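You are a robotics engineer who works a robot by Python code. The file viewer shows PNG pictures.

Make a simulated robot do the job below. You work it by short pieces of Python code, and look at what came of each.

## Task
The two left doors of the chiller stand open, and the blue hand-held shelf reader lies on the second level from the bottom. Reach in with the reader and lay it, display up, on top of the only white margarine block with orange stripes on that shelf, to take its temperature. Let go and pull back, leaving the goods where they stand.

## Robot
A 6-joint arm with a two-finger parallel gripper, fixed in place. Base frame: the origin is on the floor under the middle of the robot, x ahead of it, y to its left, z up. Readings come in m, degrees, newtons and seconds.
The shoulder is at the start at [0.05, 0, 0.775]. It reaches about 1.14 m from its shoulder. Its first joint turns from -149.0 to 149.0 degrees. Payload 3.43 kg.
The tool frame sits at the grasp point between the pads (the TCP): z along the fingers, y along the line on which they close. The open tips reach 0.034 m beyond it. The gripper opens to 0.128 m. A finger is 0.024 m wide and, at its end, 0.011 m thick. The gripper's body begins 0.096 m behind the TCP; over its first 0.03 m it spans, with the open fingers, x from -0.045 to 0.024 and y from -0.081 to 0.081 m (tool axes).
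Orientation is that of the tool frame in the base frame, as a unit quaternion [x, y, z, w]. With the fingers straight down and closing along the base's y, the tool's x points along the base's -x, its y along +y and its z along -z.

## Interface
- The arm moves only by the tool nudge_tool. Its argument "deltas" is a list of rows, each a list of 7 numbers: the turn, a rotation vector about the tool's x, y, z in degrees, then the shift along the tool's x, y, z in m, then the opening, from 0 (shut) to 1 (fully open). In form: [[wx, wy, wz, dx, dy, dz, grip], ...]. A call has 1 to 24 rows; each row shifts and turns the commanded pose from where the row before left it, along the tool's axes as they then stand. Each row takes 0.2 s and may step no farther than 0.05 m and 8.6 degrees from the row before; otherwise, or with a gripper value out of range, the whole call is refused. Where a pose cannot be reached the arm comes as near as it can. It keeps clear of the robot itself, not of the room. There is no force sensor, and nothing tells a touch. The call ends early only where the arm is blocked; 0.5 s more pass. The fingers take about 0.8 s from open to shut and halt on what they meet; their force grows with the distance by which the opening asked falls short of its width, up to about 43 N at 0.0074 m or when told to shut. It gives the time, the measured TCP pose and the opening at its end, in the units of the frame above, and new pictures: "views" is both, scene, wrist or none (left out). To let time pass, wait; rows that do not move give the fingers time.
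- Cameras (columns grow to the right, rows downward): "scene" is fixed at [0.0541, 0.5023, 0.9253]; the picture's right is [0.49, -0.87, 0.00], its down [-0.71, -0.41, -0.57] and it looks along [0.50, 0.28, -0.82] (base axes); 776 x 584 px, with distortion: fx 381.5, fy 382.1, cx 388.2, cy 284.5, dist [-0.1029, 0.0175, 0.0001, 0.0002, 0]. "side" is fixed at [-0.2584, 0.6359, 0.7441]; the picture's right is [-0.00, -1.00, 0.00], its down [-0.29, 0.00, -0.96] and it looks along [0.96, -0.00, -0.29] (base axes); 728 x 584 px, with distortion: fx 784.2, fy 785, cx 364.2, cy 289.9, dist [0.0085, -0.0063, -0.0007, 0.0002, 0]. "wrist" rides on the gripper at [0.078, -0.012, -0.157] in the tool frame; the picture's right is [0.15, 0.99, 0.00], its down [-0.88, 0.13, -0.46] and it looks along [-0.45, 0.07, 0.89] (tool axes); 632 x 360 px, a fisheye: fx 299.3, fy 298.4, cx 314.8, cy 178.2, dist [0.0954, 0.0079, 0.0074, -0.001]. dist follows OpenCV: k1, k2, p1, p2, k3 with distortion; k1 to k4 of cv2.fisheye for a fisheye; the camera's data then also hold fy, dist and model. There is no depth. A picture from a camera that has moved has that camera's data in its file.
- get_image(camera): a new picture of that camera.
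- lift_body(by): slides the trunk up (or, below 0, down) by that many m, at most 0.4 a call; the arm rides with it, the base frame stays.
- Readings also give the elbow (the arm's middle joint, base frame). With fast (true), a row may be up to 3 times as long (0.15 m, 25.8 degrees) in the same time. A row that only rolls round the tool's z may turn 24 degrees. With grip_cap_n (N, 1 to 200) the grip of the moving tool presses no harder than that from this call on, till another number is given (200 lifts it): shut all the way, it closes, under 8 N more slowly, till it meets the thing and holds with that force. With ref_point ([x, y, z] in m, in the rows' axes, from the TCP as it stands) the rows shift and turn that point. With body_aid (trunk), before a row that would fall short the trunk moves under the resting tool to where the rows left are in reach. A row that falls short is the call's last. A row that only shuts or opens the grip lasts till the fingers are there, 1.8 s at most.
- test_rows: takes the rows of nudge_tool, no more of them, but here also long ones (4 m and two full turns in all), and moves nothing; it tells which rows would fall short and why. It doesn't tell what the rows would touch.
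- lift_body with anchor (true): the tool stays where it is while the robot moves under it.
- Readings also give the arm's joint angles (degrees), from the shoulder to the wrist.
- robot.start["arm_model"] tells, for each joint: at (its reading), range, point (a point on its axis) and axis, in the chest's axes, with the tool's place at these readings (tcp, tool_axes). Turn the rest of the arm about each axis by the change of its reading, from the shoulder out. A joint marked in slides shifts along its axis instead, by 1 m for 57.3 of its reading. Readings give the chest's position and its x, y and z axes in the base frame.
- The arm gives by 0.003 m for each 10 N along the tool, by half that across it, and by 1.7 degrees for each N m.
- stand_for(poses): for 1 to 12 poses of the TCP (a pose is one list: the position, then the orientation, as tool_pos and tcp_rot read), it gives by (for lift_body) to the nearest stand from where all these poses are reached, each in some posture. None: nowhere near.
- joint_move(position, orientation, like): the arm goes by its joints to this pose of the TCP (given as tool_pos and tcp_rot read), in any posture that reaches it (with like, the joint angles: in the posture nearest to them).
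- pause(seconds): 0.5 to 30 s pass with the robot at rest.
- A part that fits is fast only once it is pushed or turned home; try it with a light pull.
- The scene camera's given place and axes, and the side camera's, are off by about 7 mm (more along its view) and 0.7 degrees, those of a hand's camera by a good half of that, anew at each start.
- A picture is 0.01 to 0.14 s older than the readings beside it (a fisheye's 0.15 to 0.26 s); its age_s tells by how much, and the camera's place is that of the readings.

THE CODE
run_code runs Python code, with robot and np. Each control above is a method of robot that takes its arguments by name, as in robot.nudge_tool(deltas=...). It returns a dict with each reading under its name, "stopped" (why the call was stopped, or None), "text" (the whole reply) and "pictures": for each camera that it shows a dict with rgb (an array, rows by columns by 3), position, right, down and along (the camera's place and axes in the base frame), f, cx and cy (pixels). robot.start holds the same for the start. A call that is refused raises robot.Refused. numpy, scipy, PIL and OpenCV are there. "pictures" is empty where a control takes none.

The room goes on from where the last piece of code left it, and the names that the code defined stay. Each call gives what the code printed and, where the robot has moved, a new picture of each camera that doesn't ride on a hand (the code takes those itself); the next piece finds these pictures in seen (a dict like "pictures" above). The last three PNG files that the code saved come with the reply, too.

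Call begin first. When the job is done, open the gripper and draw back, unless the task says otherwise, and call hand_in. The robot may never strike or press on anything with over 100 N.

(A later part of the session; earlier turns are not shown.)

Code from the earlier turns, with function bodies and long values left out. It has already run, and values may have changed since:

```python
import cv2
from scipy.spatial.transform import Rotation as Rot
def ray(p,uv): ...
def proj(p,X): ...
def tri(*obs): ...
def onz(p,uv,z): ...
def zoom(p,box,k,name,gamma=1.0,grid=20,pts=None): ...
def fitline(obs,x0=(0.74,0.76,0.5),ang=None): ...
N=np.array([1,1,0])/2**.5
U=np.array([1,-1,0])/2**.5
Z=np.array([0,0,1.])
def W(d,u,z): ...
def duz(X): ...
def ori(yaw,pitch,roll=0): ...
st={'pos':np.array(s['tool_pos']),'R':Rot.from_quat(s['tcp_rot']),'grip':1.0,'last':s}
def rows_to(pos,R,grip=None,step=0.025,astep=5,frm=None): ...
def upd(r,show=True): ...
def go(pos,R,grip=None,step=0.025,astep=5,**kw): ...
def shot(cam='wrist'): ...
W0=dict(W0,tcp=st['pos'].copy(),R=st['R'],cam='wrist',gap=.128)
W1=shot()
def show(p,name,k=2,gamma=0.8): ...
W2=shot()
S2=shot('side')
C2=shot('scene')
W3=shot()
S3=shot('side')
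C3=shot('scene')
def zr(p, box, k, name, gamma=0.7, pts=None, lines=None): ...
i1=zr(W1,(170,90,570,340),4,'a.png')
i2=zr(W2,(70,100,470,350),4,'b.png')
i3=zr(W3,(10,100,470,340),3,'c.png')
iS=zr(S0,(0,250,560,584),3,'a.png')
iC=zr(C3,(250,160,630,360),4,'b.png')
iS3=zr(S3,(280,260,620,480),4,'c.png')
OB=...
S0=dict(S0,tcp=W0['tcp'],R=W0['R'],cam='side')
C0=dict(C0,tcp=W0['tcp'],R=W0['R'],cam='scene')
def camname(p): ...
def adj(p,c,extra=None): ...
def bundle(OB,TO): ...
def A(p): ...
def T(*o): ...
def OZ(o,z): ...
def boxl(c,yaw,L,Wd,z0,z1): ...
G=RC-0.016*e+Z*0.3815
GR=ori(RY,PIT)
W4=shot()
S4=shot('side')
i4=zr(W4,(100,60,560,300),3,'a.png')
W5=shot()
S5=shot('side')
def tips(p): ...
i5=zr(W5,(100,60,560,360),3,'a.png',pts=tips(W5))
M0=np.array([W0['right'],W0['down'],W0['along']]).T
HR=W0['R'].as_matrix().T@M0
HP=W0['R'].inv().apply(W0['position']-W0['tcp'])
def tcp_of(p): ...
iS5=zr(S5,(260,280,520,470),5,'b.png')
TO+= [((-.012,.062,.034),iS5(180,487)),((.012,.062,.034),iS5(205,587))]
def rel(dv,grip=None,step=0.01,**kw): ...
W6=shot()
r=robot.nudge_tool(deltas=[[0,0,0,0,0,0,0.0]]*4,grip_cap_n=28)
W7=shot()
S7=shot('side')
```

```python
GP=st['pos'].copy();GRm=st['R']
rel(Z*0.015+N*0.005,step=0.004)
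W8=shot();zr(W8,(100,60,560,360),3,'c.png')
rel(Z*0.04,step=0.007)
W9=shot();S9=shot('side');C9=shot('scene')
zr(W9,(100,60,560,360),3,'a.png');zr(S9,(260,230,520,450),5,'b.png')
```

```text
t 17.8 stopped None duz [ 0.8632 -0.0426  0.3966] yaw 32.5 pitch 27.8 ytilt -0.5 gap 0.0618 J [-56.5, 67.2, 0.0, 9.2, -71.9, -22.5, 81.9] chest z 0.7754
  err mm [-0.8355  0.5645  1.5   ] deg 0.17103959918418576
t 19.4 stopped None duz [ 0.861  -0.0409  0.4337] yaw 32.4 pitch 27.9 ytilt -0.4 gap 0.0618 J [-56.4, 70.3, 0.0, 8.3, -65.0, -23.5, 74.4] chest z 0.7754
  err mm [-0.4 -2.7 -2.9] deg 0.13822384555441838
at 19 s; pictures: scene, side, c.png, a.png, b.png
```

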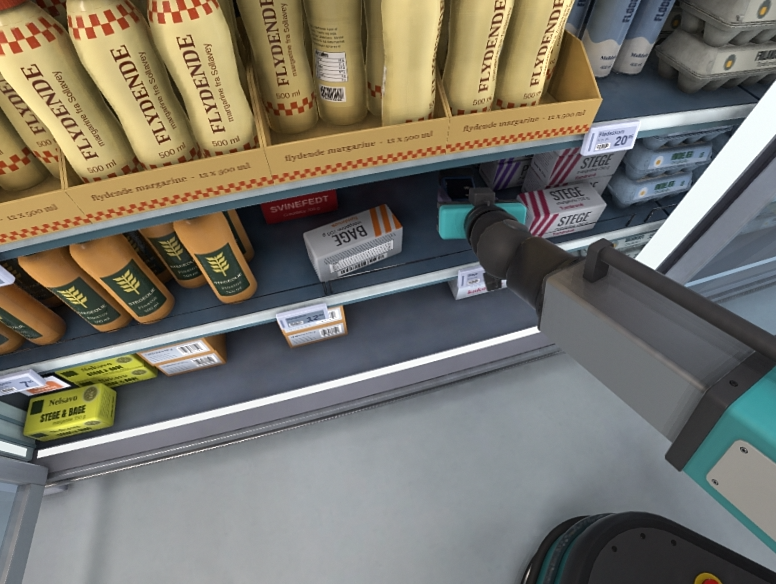

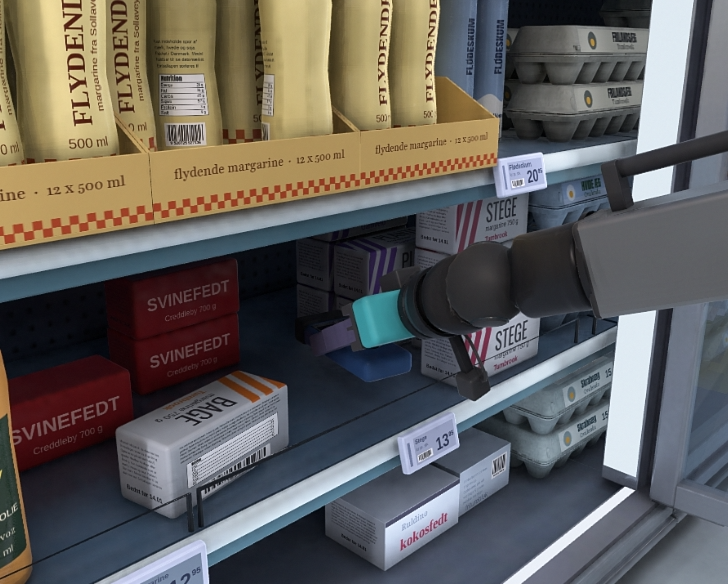

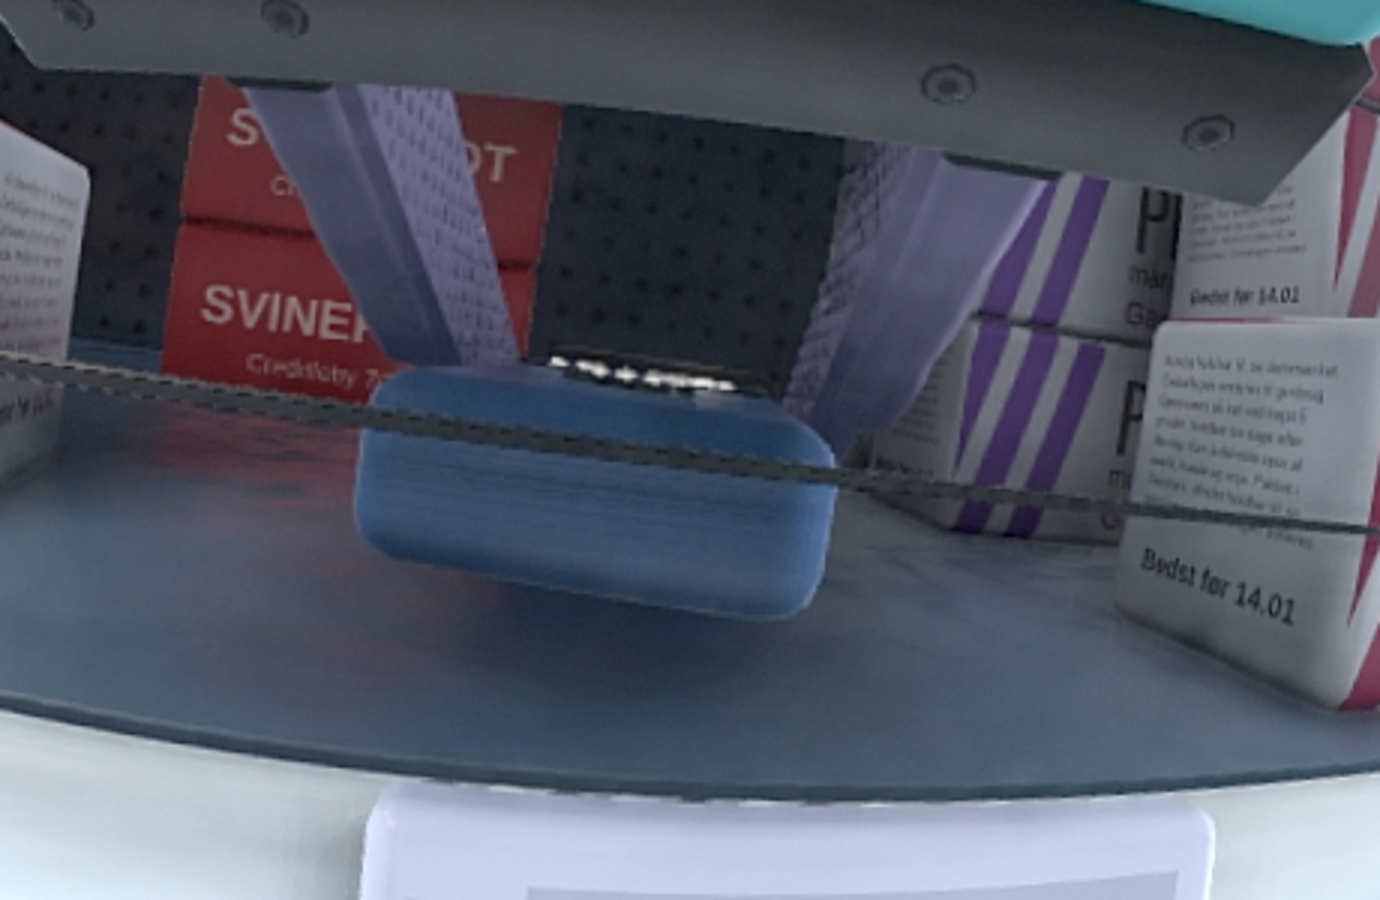

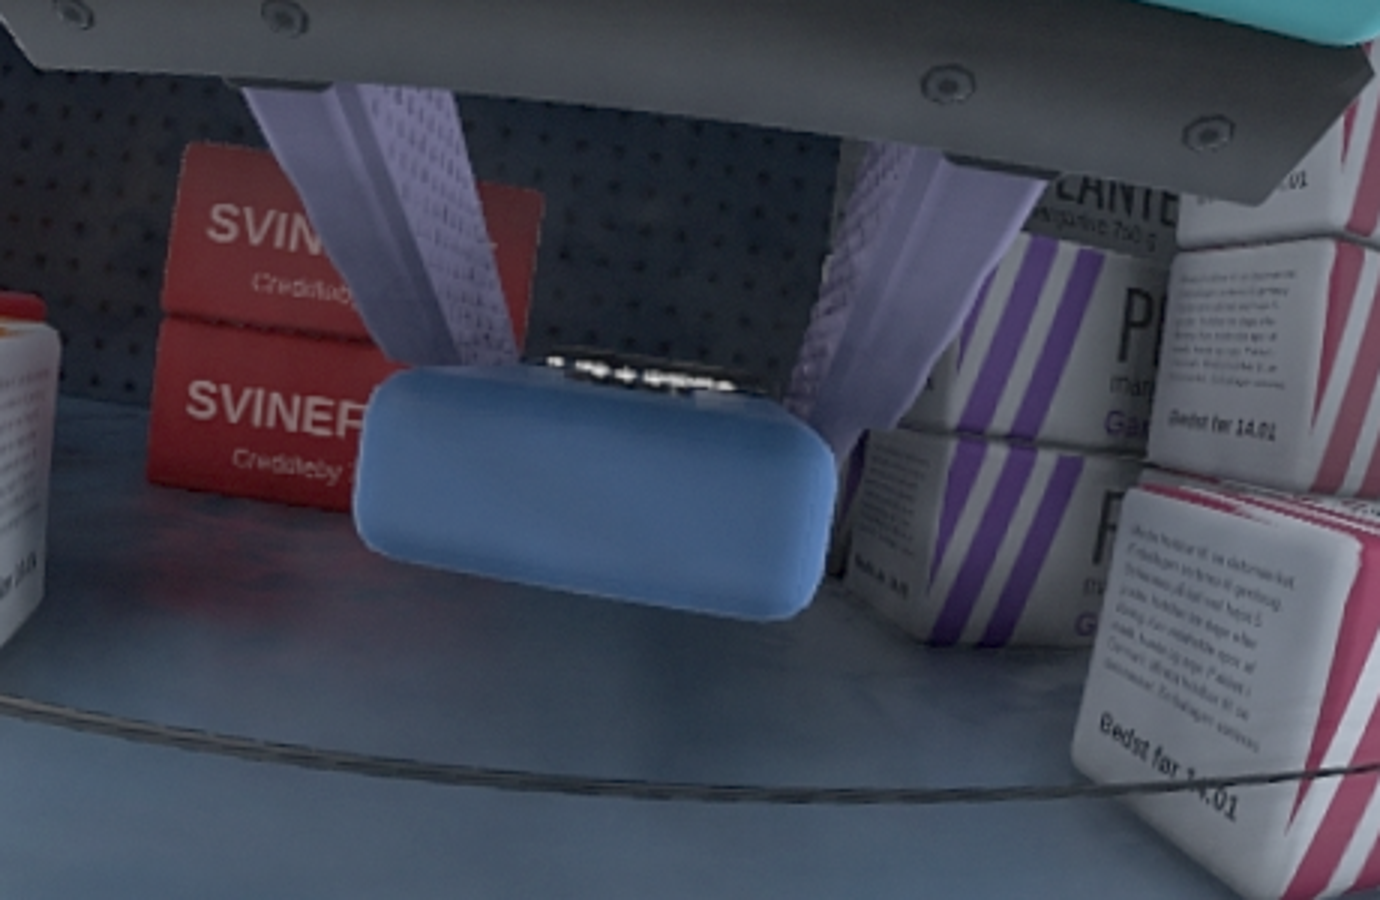

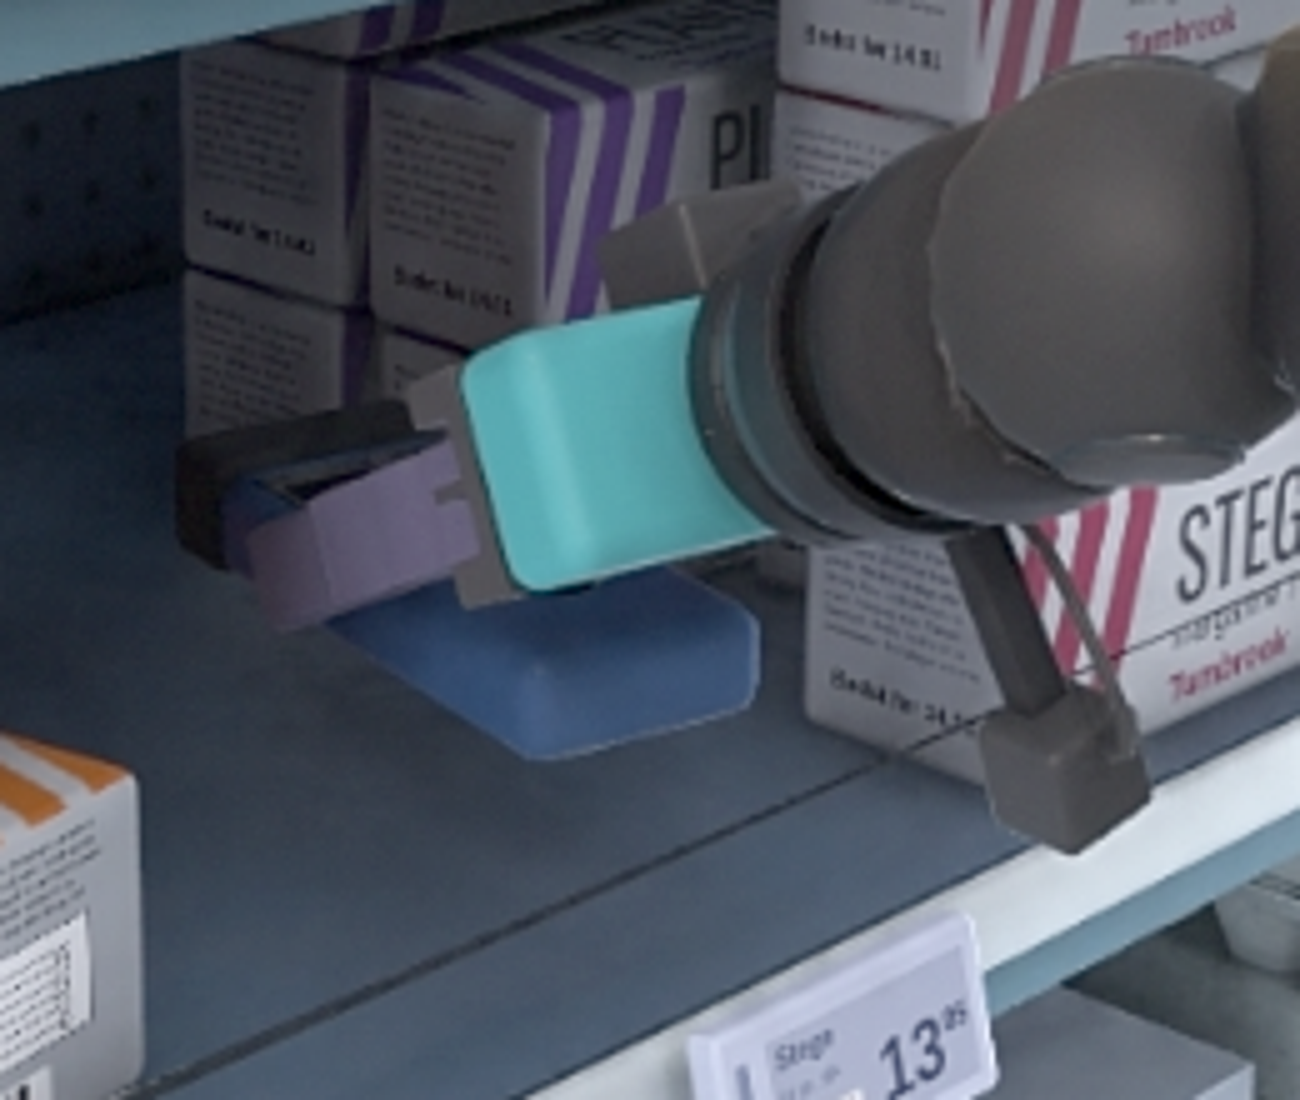

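```python
B=[T(iS(862,404),iC(610,268),i1(905,373))[0],T(iS(505,590),iC(268,392),i1(354,356),i2(85,290),i3(80,162))[0],T(iS(345,535),iC(211,290),i1(372,249),i2(175,185),i3(180,122))[0],T(iS(722,361),iC(543,175),i1(850,261),i2(667,173))[0]]
B=np.array(B);print(B,B.mean(0))
print('reader ends',T(iS(893,338),iC(747,125),i2(1043,254),i3(895,241))[0],T(iS(1025,309),iC(866,122),i2(1214,283),i3(1038,258))[0],T(iS(1230,508),i1(1278,695),i2(1128,638),i3(1020,488))[0],T(iS(1100,544),i1(1112,645),i2(918,590),i3(826,456))[0])
aS,aC,aW=A(S0),A(C0),A(W0)
print('upper edge',fitline([(aS,(0,301)),(aS,(410,213)),(aS,(620,168)),(aC,(10,258)),(aC,(130,231)),(aC,(250,204.5)),(aW,(630,129)),(aW,(520,203)),(aW,(403,270))],ang=np.pi/4))
def intool(p):
    q=dict(A(p));Ri=p['R'].inv();q['position']=Ri.apply(q['position']-p['tcp'])
    for k in('right','down','along'):q[k]=Ri.apply(q[k])
    return q
S9['tcp'],S9['R']=tcp_of(W9)
iS9=zr(S9,(260,230,520,450),5,'b.png')
for obs in ([iS3(718,55),iS5(688,178),iS9(683,205)],[iS3(640,122),iS5(605,205),iS9(598,245)]):
    print('bump',tri(*[(intool(p),uv) for p,uv in obs]))
```

```text
[[ 0.837  -0.164   0.4202]
 [ 0.8076 -0.3214  0.4207]
 [ 0.8737 -0.3353  0.4203]
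 [ 0.9048 -0.1745  0.4193]] [ 0.8558 -0.2488  0.4201]
reader ends [ 0.9537 -0.0509  0.378 ] [0.9394 0.0107 0.3788] [ 0.7918 -0.0253  0.3486] [ 0.8035 -0.0825  0.3503]
upper edge (np.float64(42.398876839680916), array([0.7744, 0.5902]), array([-0.0016,  0.    ,  0.0014,  0.0013, -0.    ,  0.0004,  0.0014,
       -0.0008, -0.002 ]))
bump (array([-0.0445,  0.0125, -0.1319]), [0.0009, 0.0013, 0.0018])
bump (array([-0.0455,  0.0121, -0.0972]), [0.0006, 0.0009, 0.0013])
at 19 s; pictures: b.png
```

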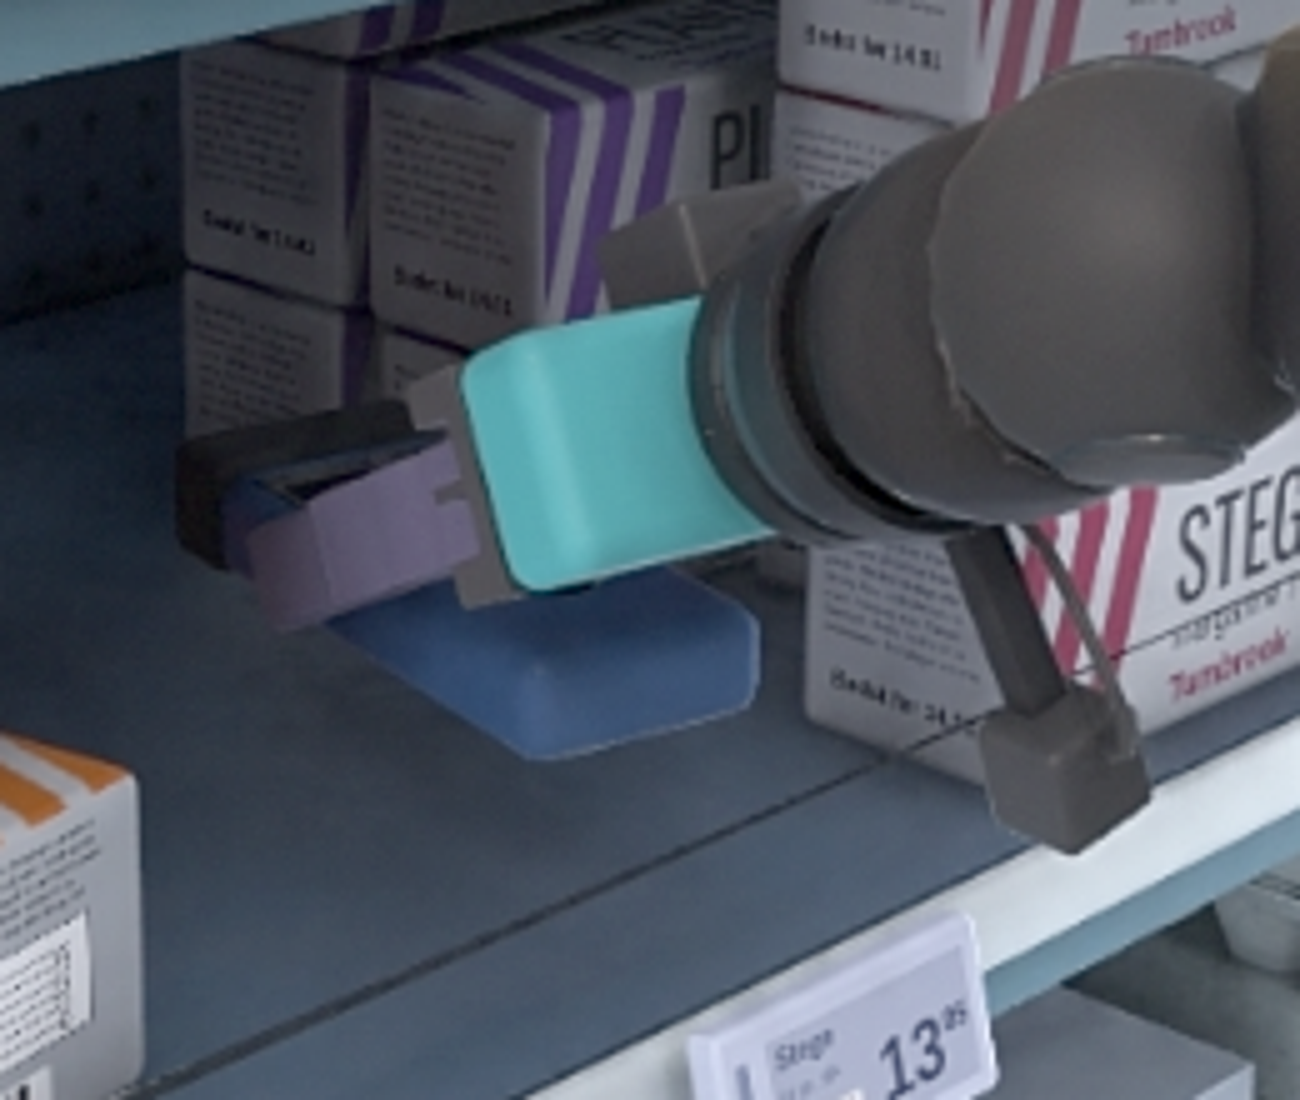

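```python
def gpts():
    P=[]
    for z in np.linspace(-.135,-.096,5):
        for y in(-.018,.018):P.append((-.046,y,z))
    for z in np.linspace(-.15,-.096,6):
        for y in(-.083,.083):
            for x in(-.025,.025):P.append((x,y,z))
    for z in np.linspace(-.30,-.14,17):
        for a in np.linspace(0,6.28,16):P.append((.045*np.cos(a),.045*np.sin(a),z))
    return np.array(P)
def clear(pos,R):
    Q=duz(pos+R.apply(gpts()));up=np.hypot(np.maximum(0.772-Q[:,0],0),np.maximum(0.588-Q[:,2],0)).min()
    bot=(np.hypot(Q[:,0]-0.84,Q[:,1]+0.475)-0.035).min()
    return round(up,4),round(bot,4)
BC=W(0.8558,-0.2488,0);PY=20
dR=Rot.from_rotvec([0,0,np.radians(PY-32.4)]);PR=dR*ori(32.4,27.9,0)*Rot.from_rotvec([0,0,0])
e2=np.array([np.cos(np.radians(PY)),np.sin(np.radians(PY)),0])
zg=0.3795
PP=BC-0.015*e2+Z*(zg+0.0705)
q1=W(0.835,-0.06,zg+0.086);q2=PP+Z*0.0155
GRc=ori(32.4,27.9)
print(duz(PP),clear(q1,GRc),clear(q2,PR),clear(PP,PR))
rows=rows_to(q1,GRc)+rows_to(q2,PR,frm=(q1,GRc))+rows_to(PP,PR,frm=(q2,PR))
print(robot.test_rows(deltas=rows)['text'])
go(q1,GRc,step=0.008)
Wa=shot();Sa=shot('side');print(duz(tcp_of(Wa)[0]))
zr(Wa,(0,0,632,360),2,'a.png')
```

```text
[ 0.8422 -0.2551  0.45  ] (np.float64(0.0302), np.float64(0.2881)) (np.float64(0.0216), np.float64(0.0803)) (np.float64(0.0358), np.float64(0.0803))
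every row is in reach
t 21.1 stopped None duz [ 0.8356 -0.06    0.4675] yaw 32.4 pitch 28.0 ytilt 0.1 gap 0.0618 J [-58.6, 72.4, 0.0, 6.6, -61.9, -26.1, 72.3] chest z 0.7754
  err mm [0.3922 0.4394 2.    ] deg 0.1474108818146142
[ 0.8366 -0.0595  0.4677]
at 21 s; pictures: scene, side, a.png
```

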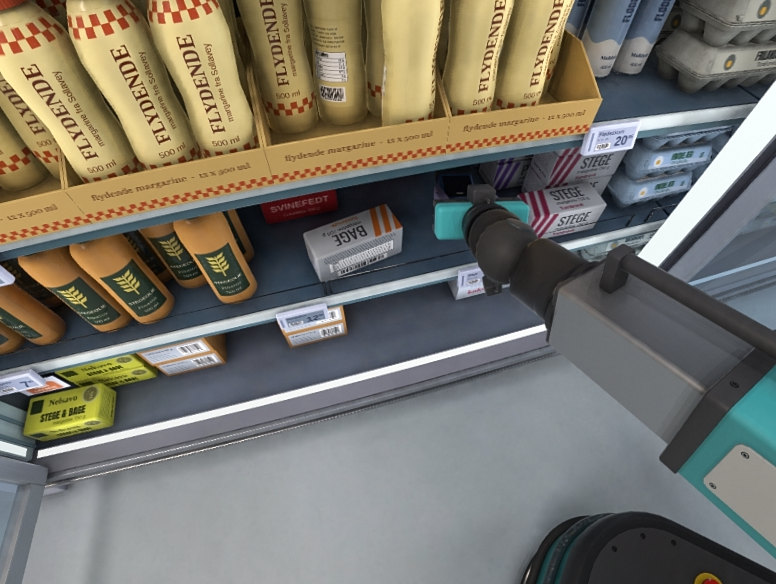

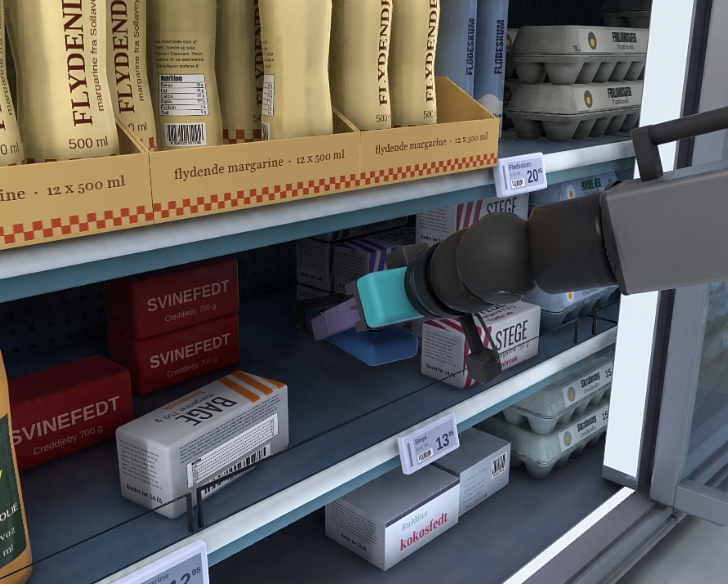

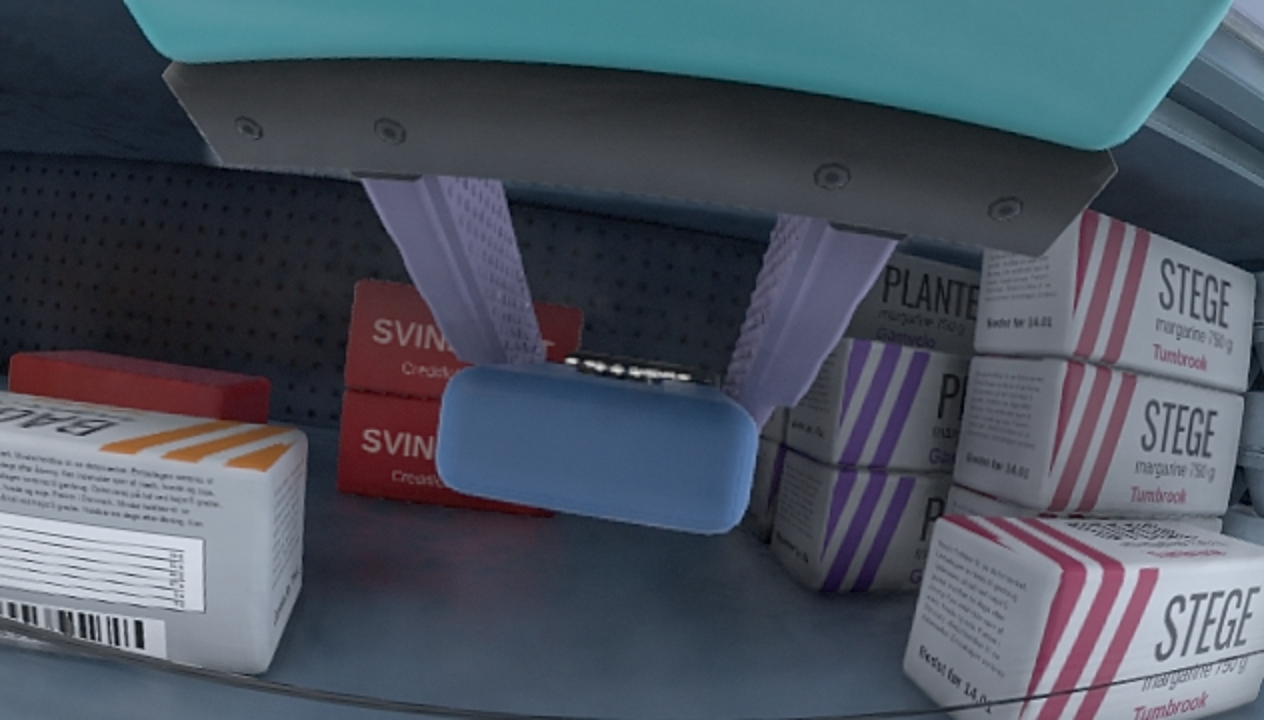

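```python
go(q2,PR,step=0.012,astep=2)
Wb=shot();Sb=shot('side');Cb=shot('scene');t,R=tcp_of(Wb);print(duz(t))
t7,R7=tcp_of(W7)
RCt=R7.inv().apply(W(0.872,-0.0385,0.3495)-t7)
c=t+R.apply(RCt);print('reader bottom centre',duz(c))
ls=boxl(c,PY,.158,.062,c[2],c[2]+.026)+boxl(BC,-34.2,.162,.069,.3495,.42)
zr(A(Wb),(60,60,560,360),3,'a.png',lines=ls);zr(A(Sb),(60,250,400,540),4,'b.png',lines=ls);zr(A(Cb),(260,150,460,310),6,'c.png',lines=ls)
```

```text
t 24.8 stopped None duz [ 0.8432 -0.2546  0.466 ] yaw 20.2 pitch 27.7 ytilt 0.0 gap 0.0618 J [-77.0, 74.9, 0.0, 12.9, -66.5, -53.9, 89.1] chest z 0.7754
  err mm [1.0816 0.3602 0.5   ] deg 0.25895026689305606
[ 0.8422 -0.253   0.4664]
reader bottom centre [ 0.8559 -0.2461  0.4373]
at 25 s; pictures: scene, side, a.png, b.png, c.png
```

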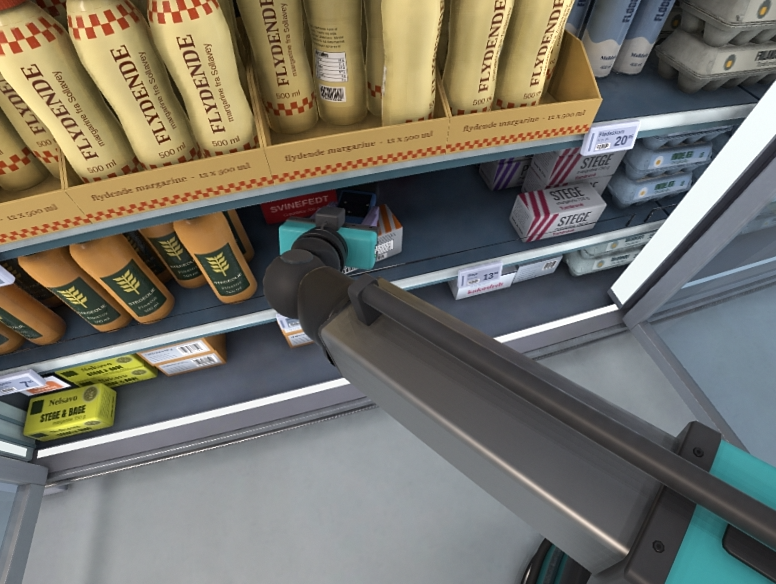

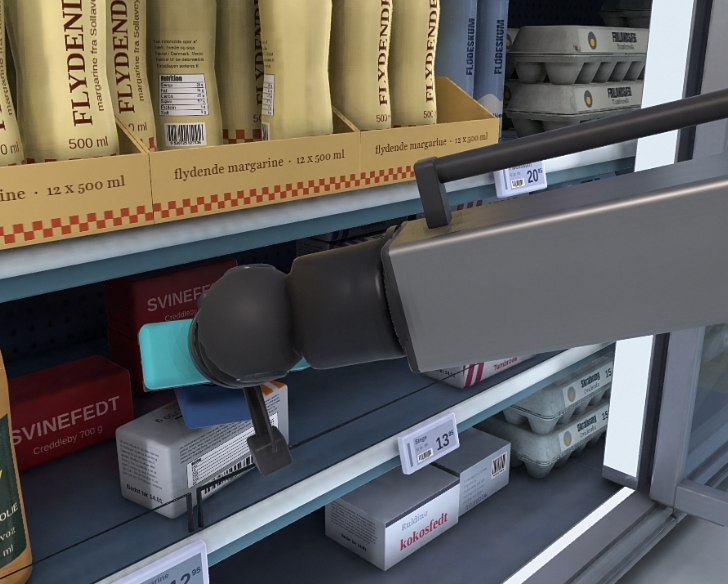

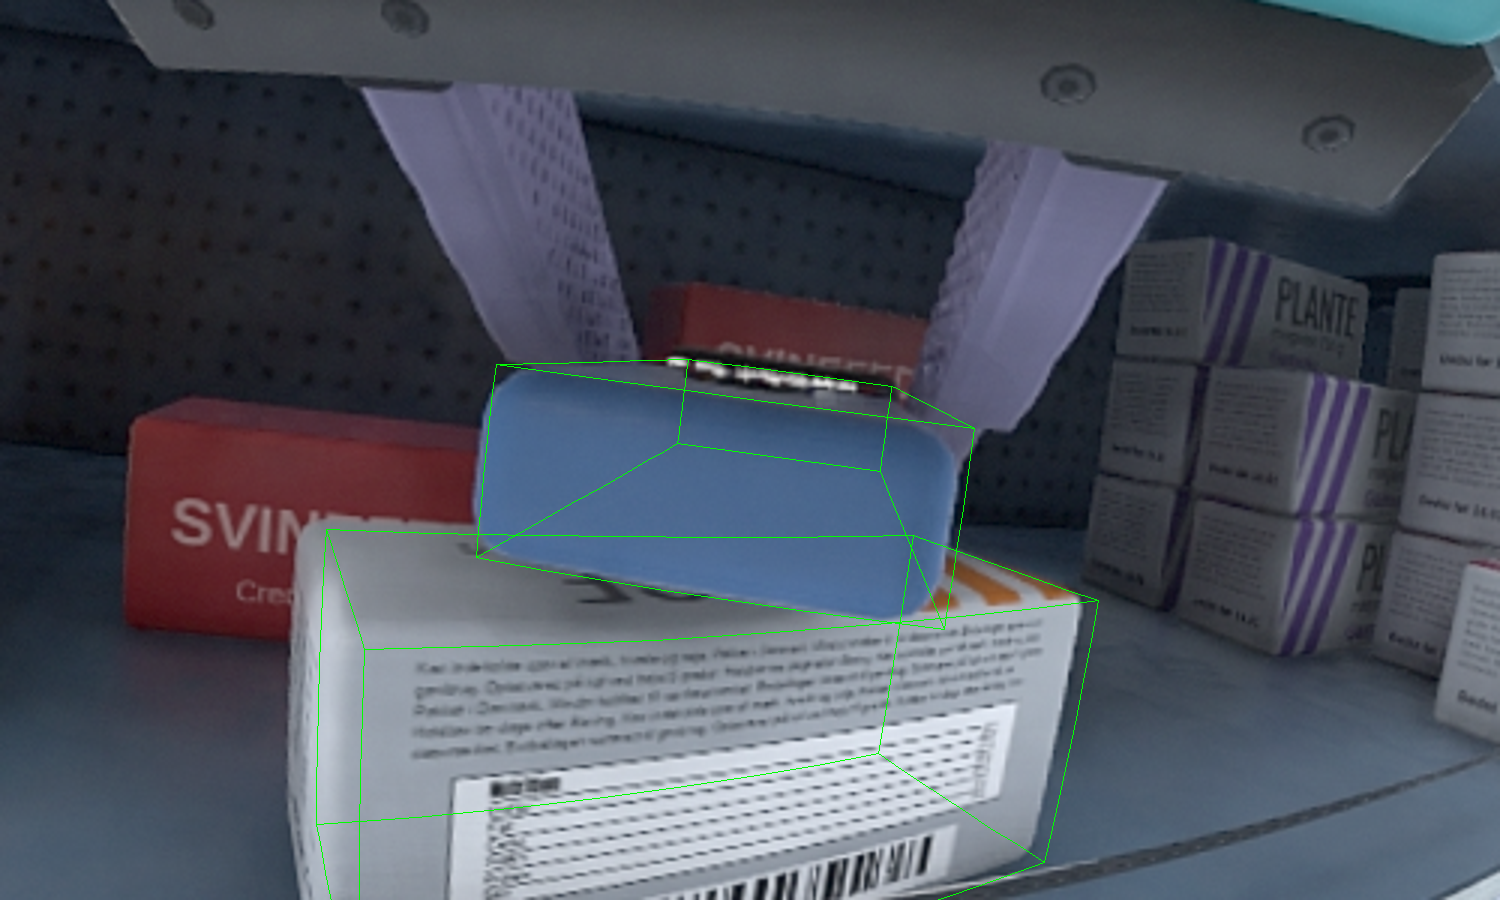

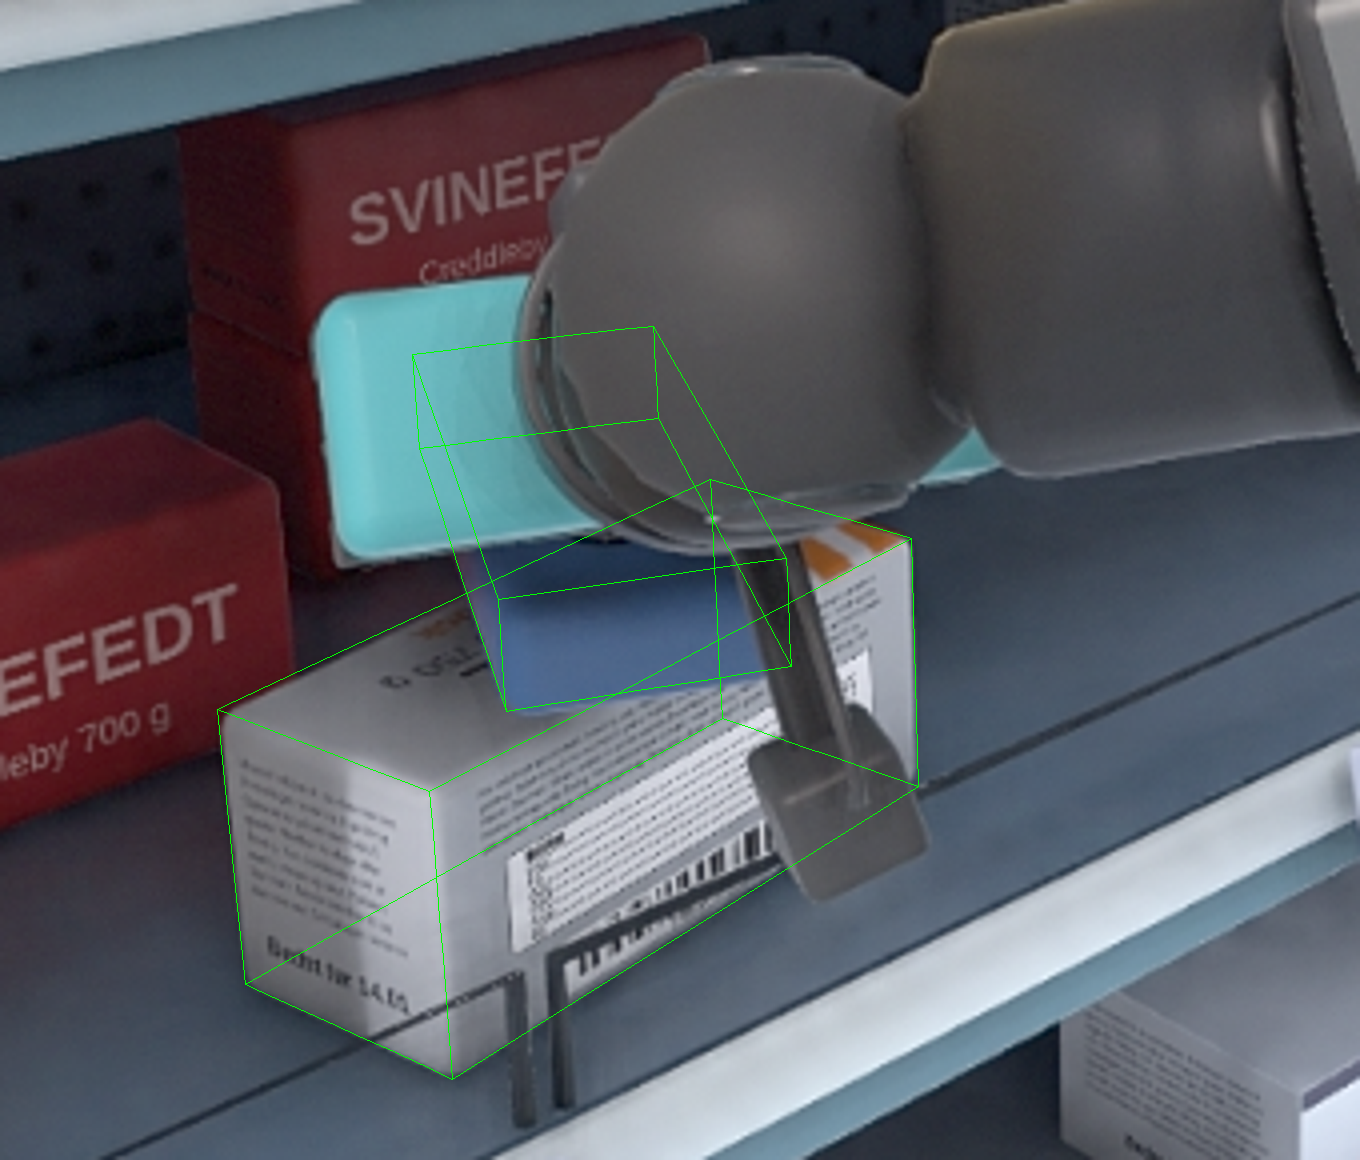

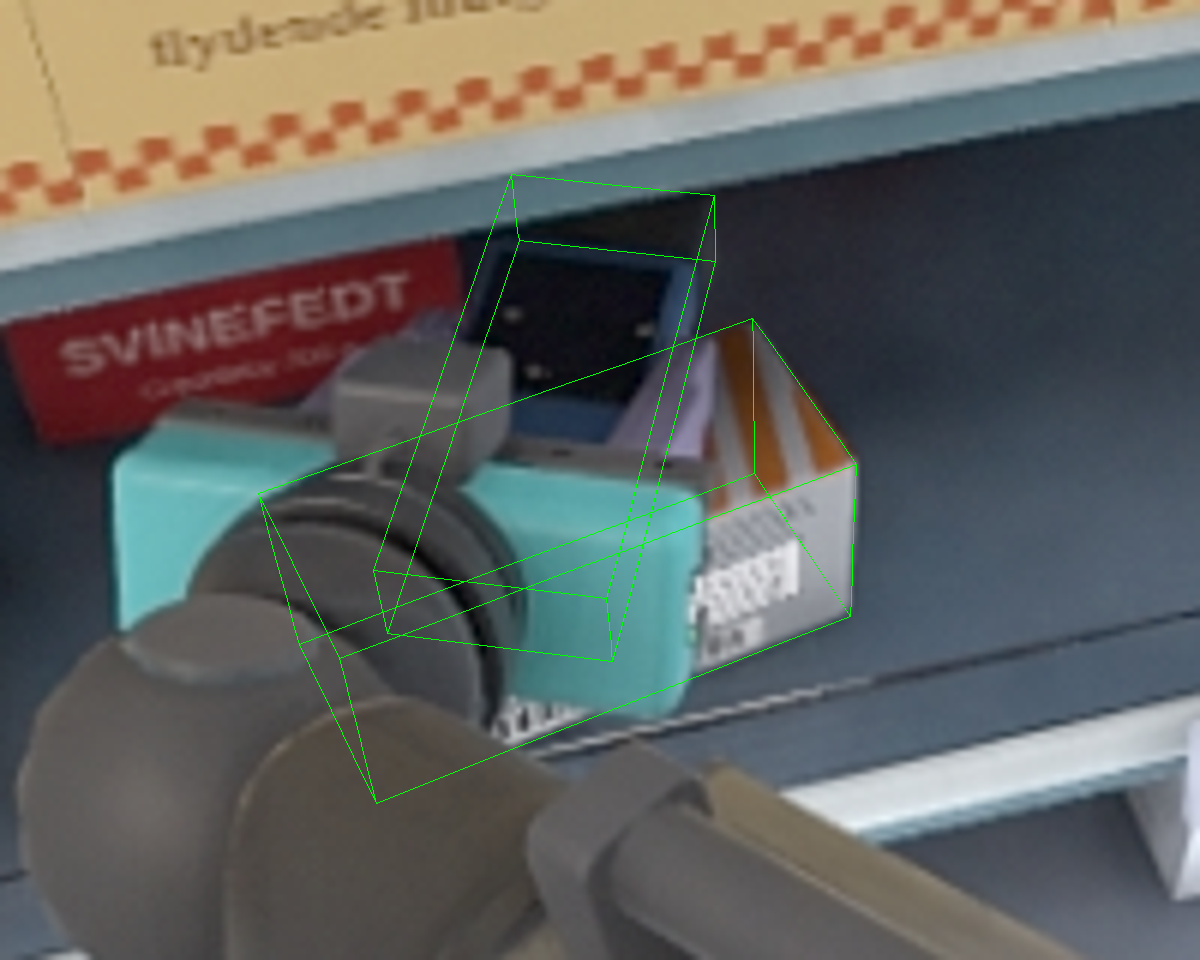

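```python
def flow(p,q,box):
    x0,y0,x1,y1=box
    a=cv2.cvtColor(np.ascontiguousarray(p['rgb'][::-1,::-1]),cv2.COLOR_RGB2GRAY);b=cv2.cvtColor(np.ascontiguousarray(q['rgb'][::-1,::-1]),cv2.COLOR_RGB2GRAY)
    m=np.zeros_like(a);m[y0:y1,x0:x1]=255
    f=cv2.goodFeaturesToTrack(a,40,0.05,4,mask=m)
    g,ok,_=cv2.calcOpticalFlowPyrLK(a,b,f,None,winSize=(21,21),maxLevel=2)
    return np.median((g-f)[ok[:,0]==1].reshape(-1,2),0)
rel(-Z*0.012-U*0.003,step=0.003)
robot.pause(seconds=0.5)
Wc=shot();t,R=tcp_of(Wc);print('bottom',duz(t+R.apply(RCt)))
prev=Wc
for k in range(2):
    rel(-Z*0.0015);robot.pause(seconds=0.5)
    q=shot();t,R=tcp_of(q);print('bottom',duz(t+R.apply(RCt)),'label',flow(prev,q,(200,280,400,340)),'reader',flow(prev,q,(215,170,385,215)));prev=q
zr(Wc,(120,130,460,330),4,'a.png');zr(prev,(120,130,460,330),4,'b.png')
Sc=shot('side');zr(Sc,(100,350,320,530),6,'c.png')
```

```text
t 26.1 stopped None duz [ 0.8427 -0.2582  0.4535] yaw 20.1 pitch 27.7 ytilt 0.1 gap 0.0618 J [-77.2, 74.0, 0.0, 13.2, -67.1, -53.6, 90.3] chest z 0.7754
  err mm [-0.7787 -0.0213 -0.5   ] deg 0.1132837467128296
bottom [ 0.8566 -0.251   0.4243]
t 27.6 stopped None duz [ 0.8426 -0.2587  0.452 ] yaw 20.2 pitch 27.6 ytilt 0.0 gap 0.0618 J [-77.2, 73.8, 0.0, 13.2, -67.2, -53.7, 90.2] chest z 0.7755
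  err mm [-0.4  0.3  0. ] deg 0.19735863571141024
bottom [ 0.8561 -0.2512  0.4211] label [ 0.1455 -2.4048] reader [ 0.2022 -0.0574]
t 28.5 stopped None duz [ 0.8427 -0.2587  0.4519] yaw 20.2 pitch 27.6 ytilt -0.1 gap 0.0618 J [-77.2, 73.8, 0.0, 13.2, -67.2, -53.7, 90.1] chest z 0.7755
  err mm [0.  0.1 1.4] deg 0.16191871103983424
bottom [ 0.8562 -0.2512  0.421 ] label [-0.1211 -0.2618] reader [0.0169 0.0902]
at 29 s; pictures: scene, side, a.png, b.png, c.png
```

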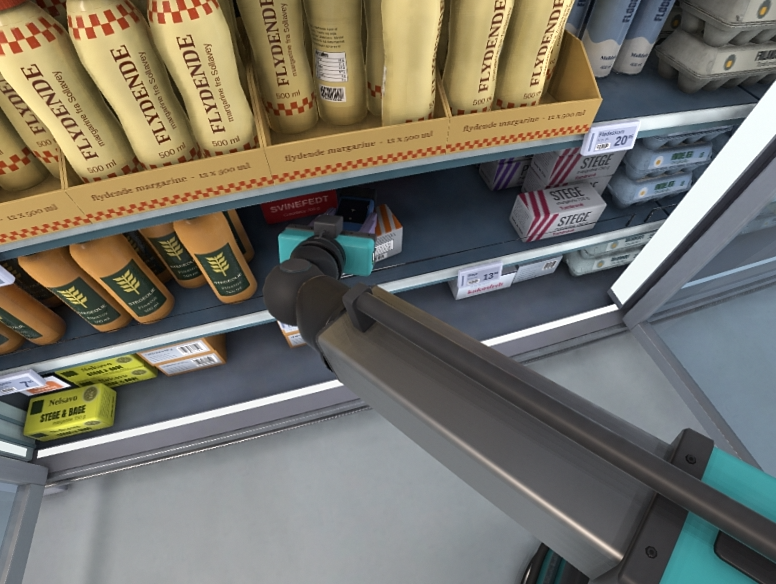

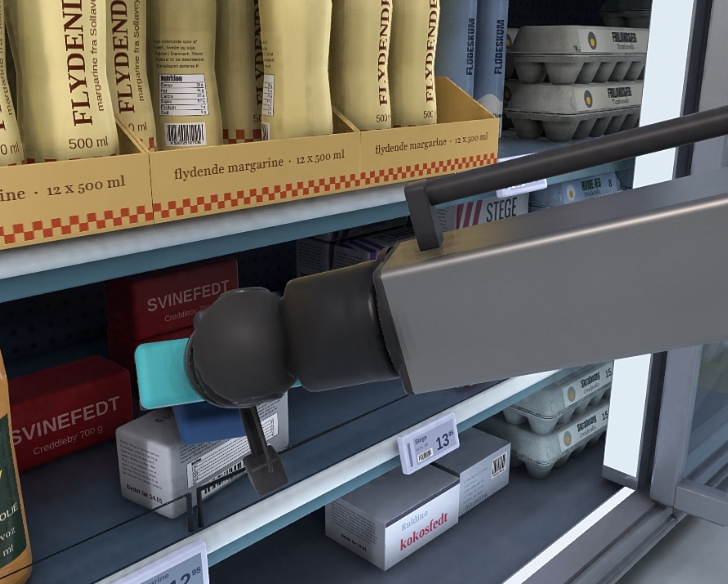

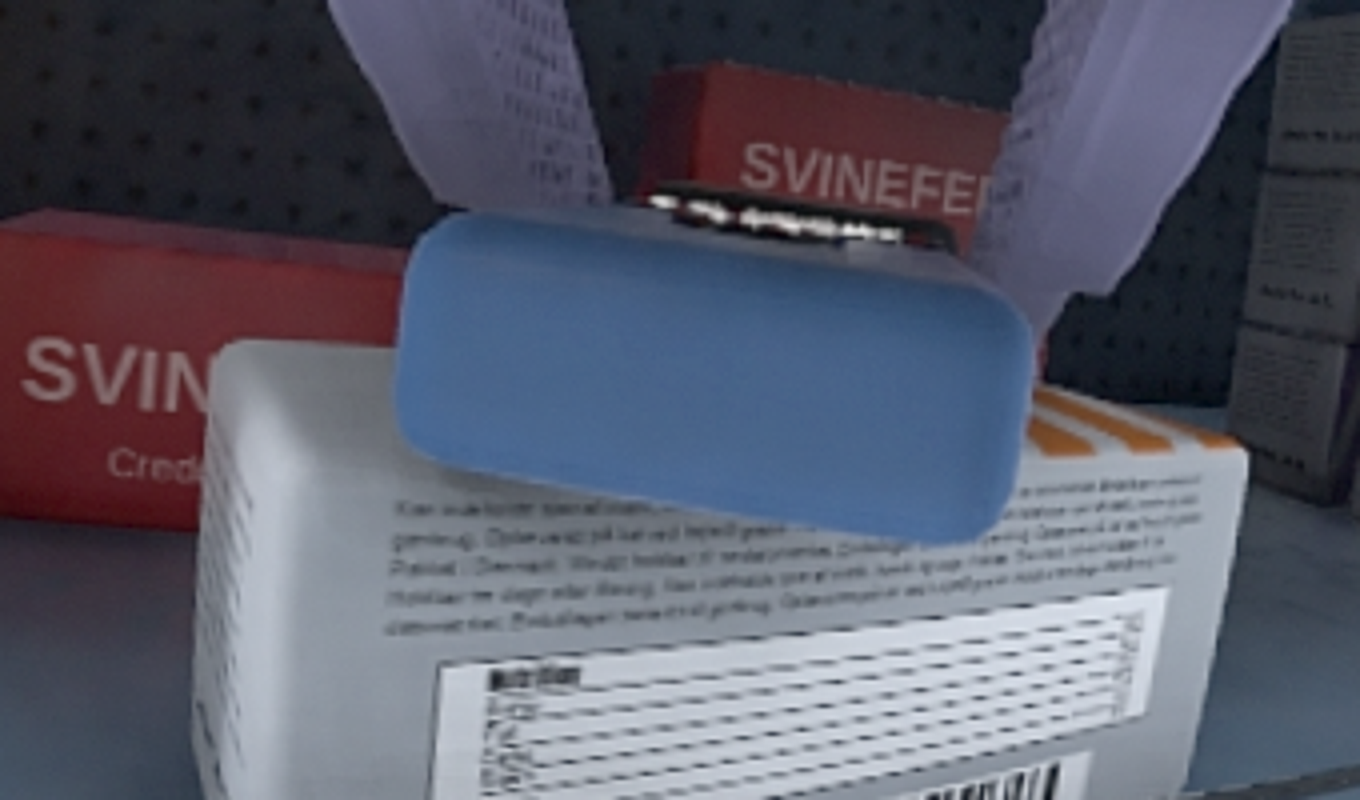

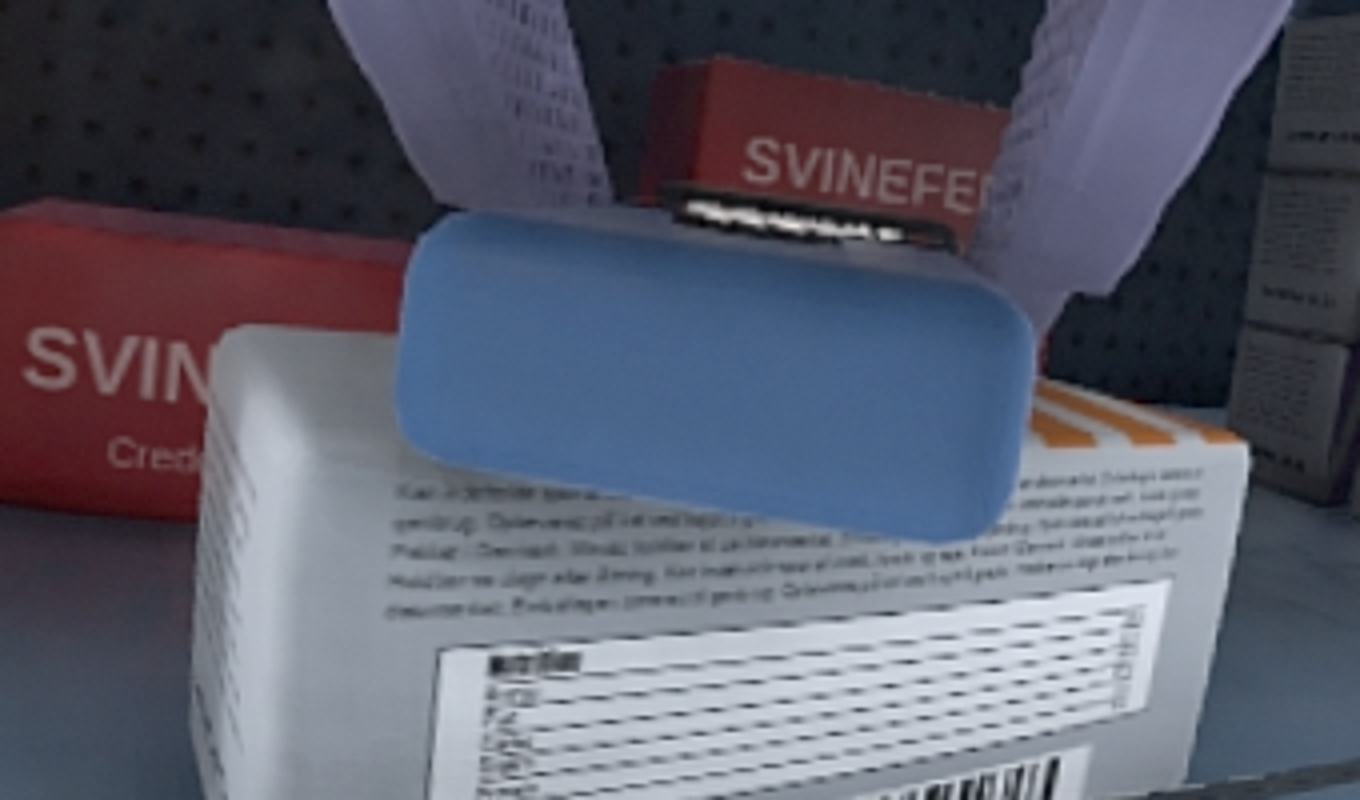

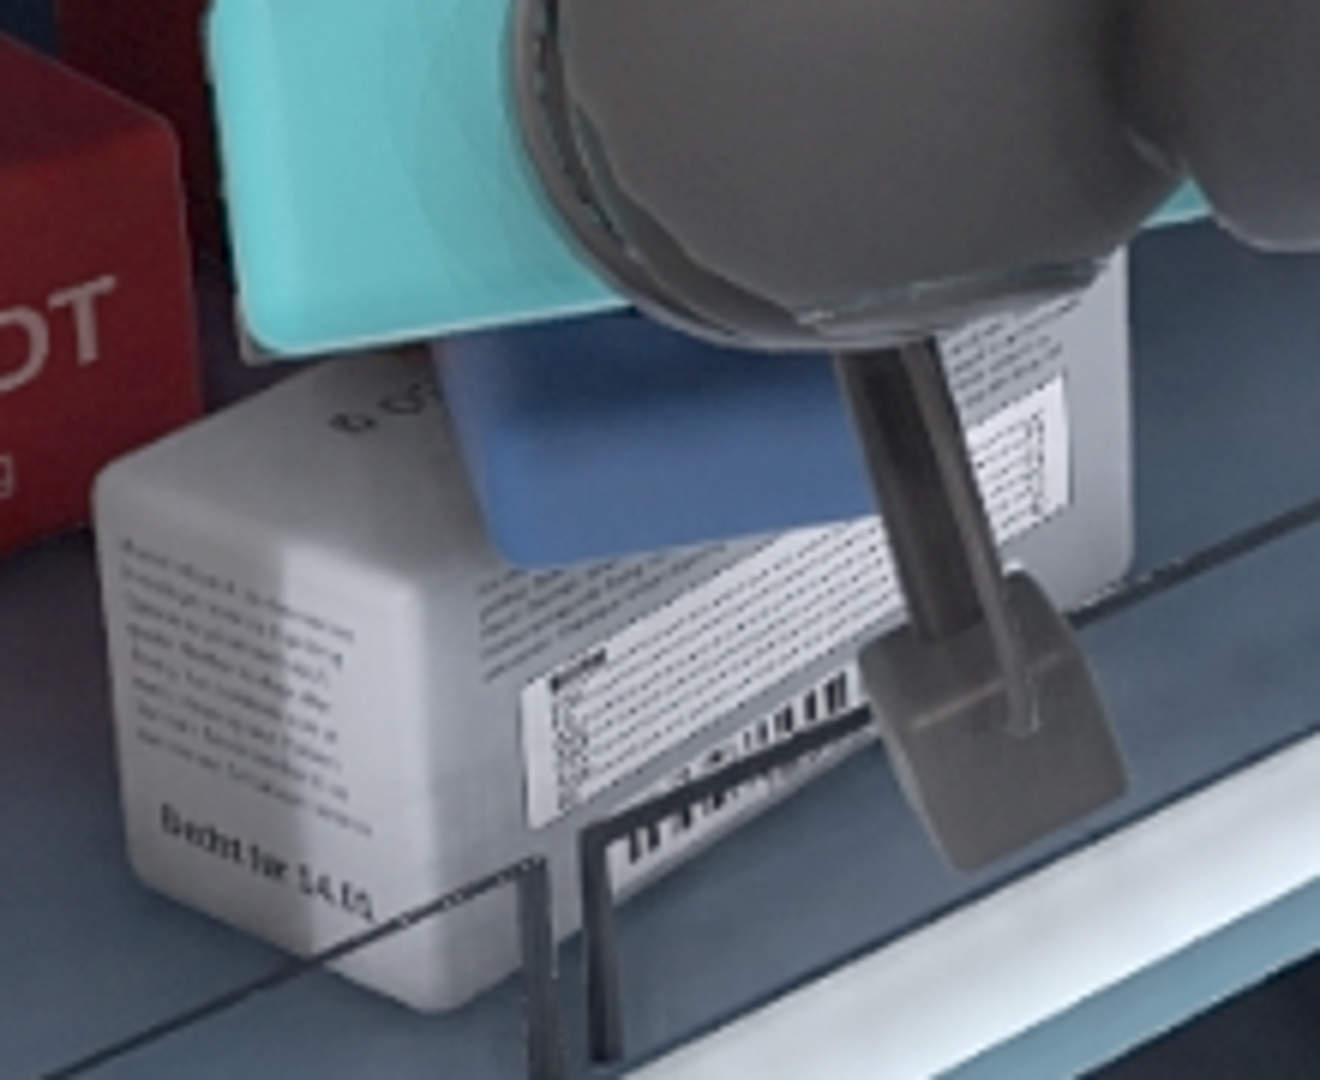

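```python
r=robot.nudge_tool(deltas=[[0,0,0,0,0,0,g] for g in (0.5,0.53,0.57,0.62,0.68,0.74,0.74)]);st['grip']=0.74;upd(r)
upd(robot.pause(seconds=1.0))
Wd=shot();print(duz(tcp_of(Wd)[0]))
zr(Wd,(120,130,460,330),4,'a.png')
Cd=shot('scene');zr(Cd,(260,150,460,310),6,'c.png')
```

```text
t 31.0 stopped None duz [ 0.8427 -0.2577  0.4497] yaw 19.9 pitch 27.6 ytilt -0.1 gap 0.0947 J [-77.3, 73.7, 0.0, 13.3, -67.2, -54.0, 90.5] chest z 0.7754
t 32.0 stopped None duz [ 0.8427 -0.2578  0.4497] yaw 19.9 pitch 27.6 ytilt -0.1 gap 0.0947 J [-77.3, 73.7, 0.0, 13.3, -67.2, -54.0, 90.5] chest z 0.7754
[ 0.8424 -0.2572  0.4483]
at 32 s; pictures: scene, side, a.png, c.png
```

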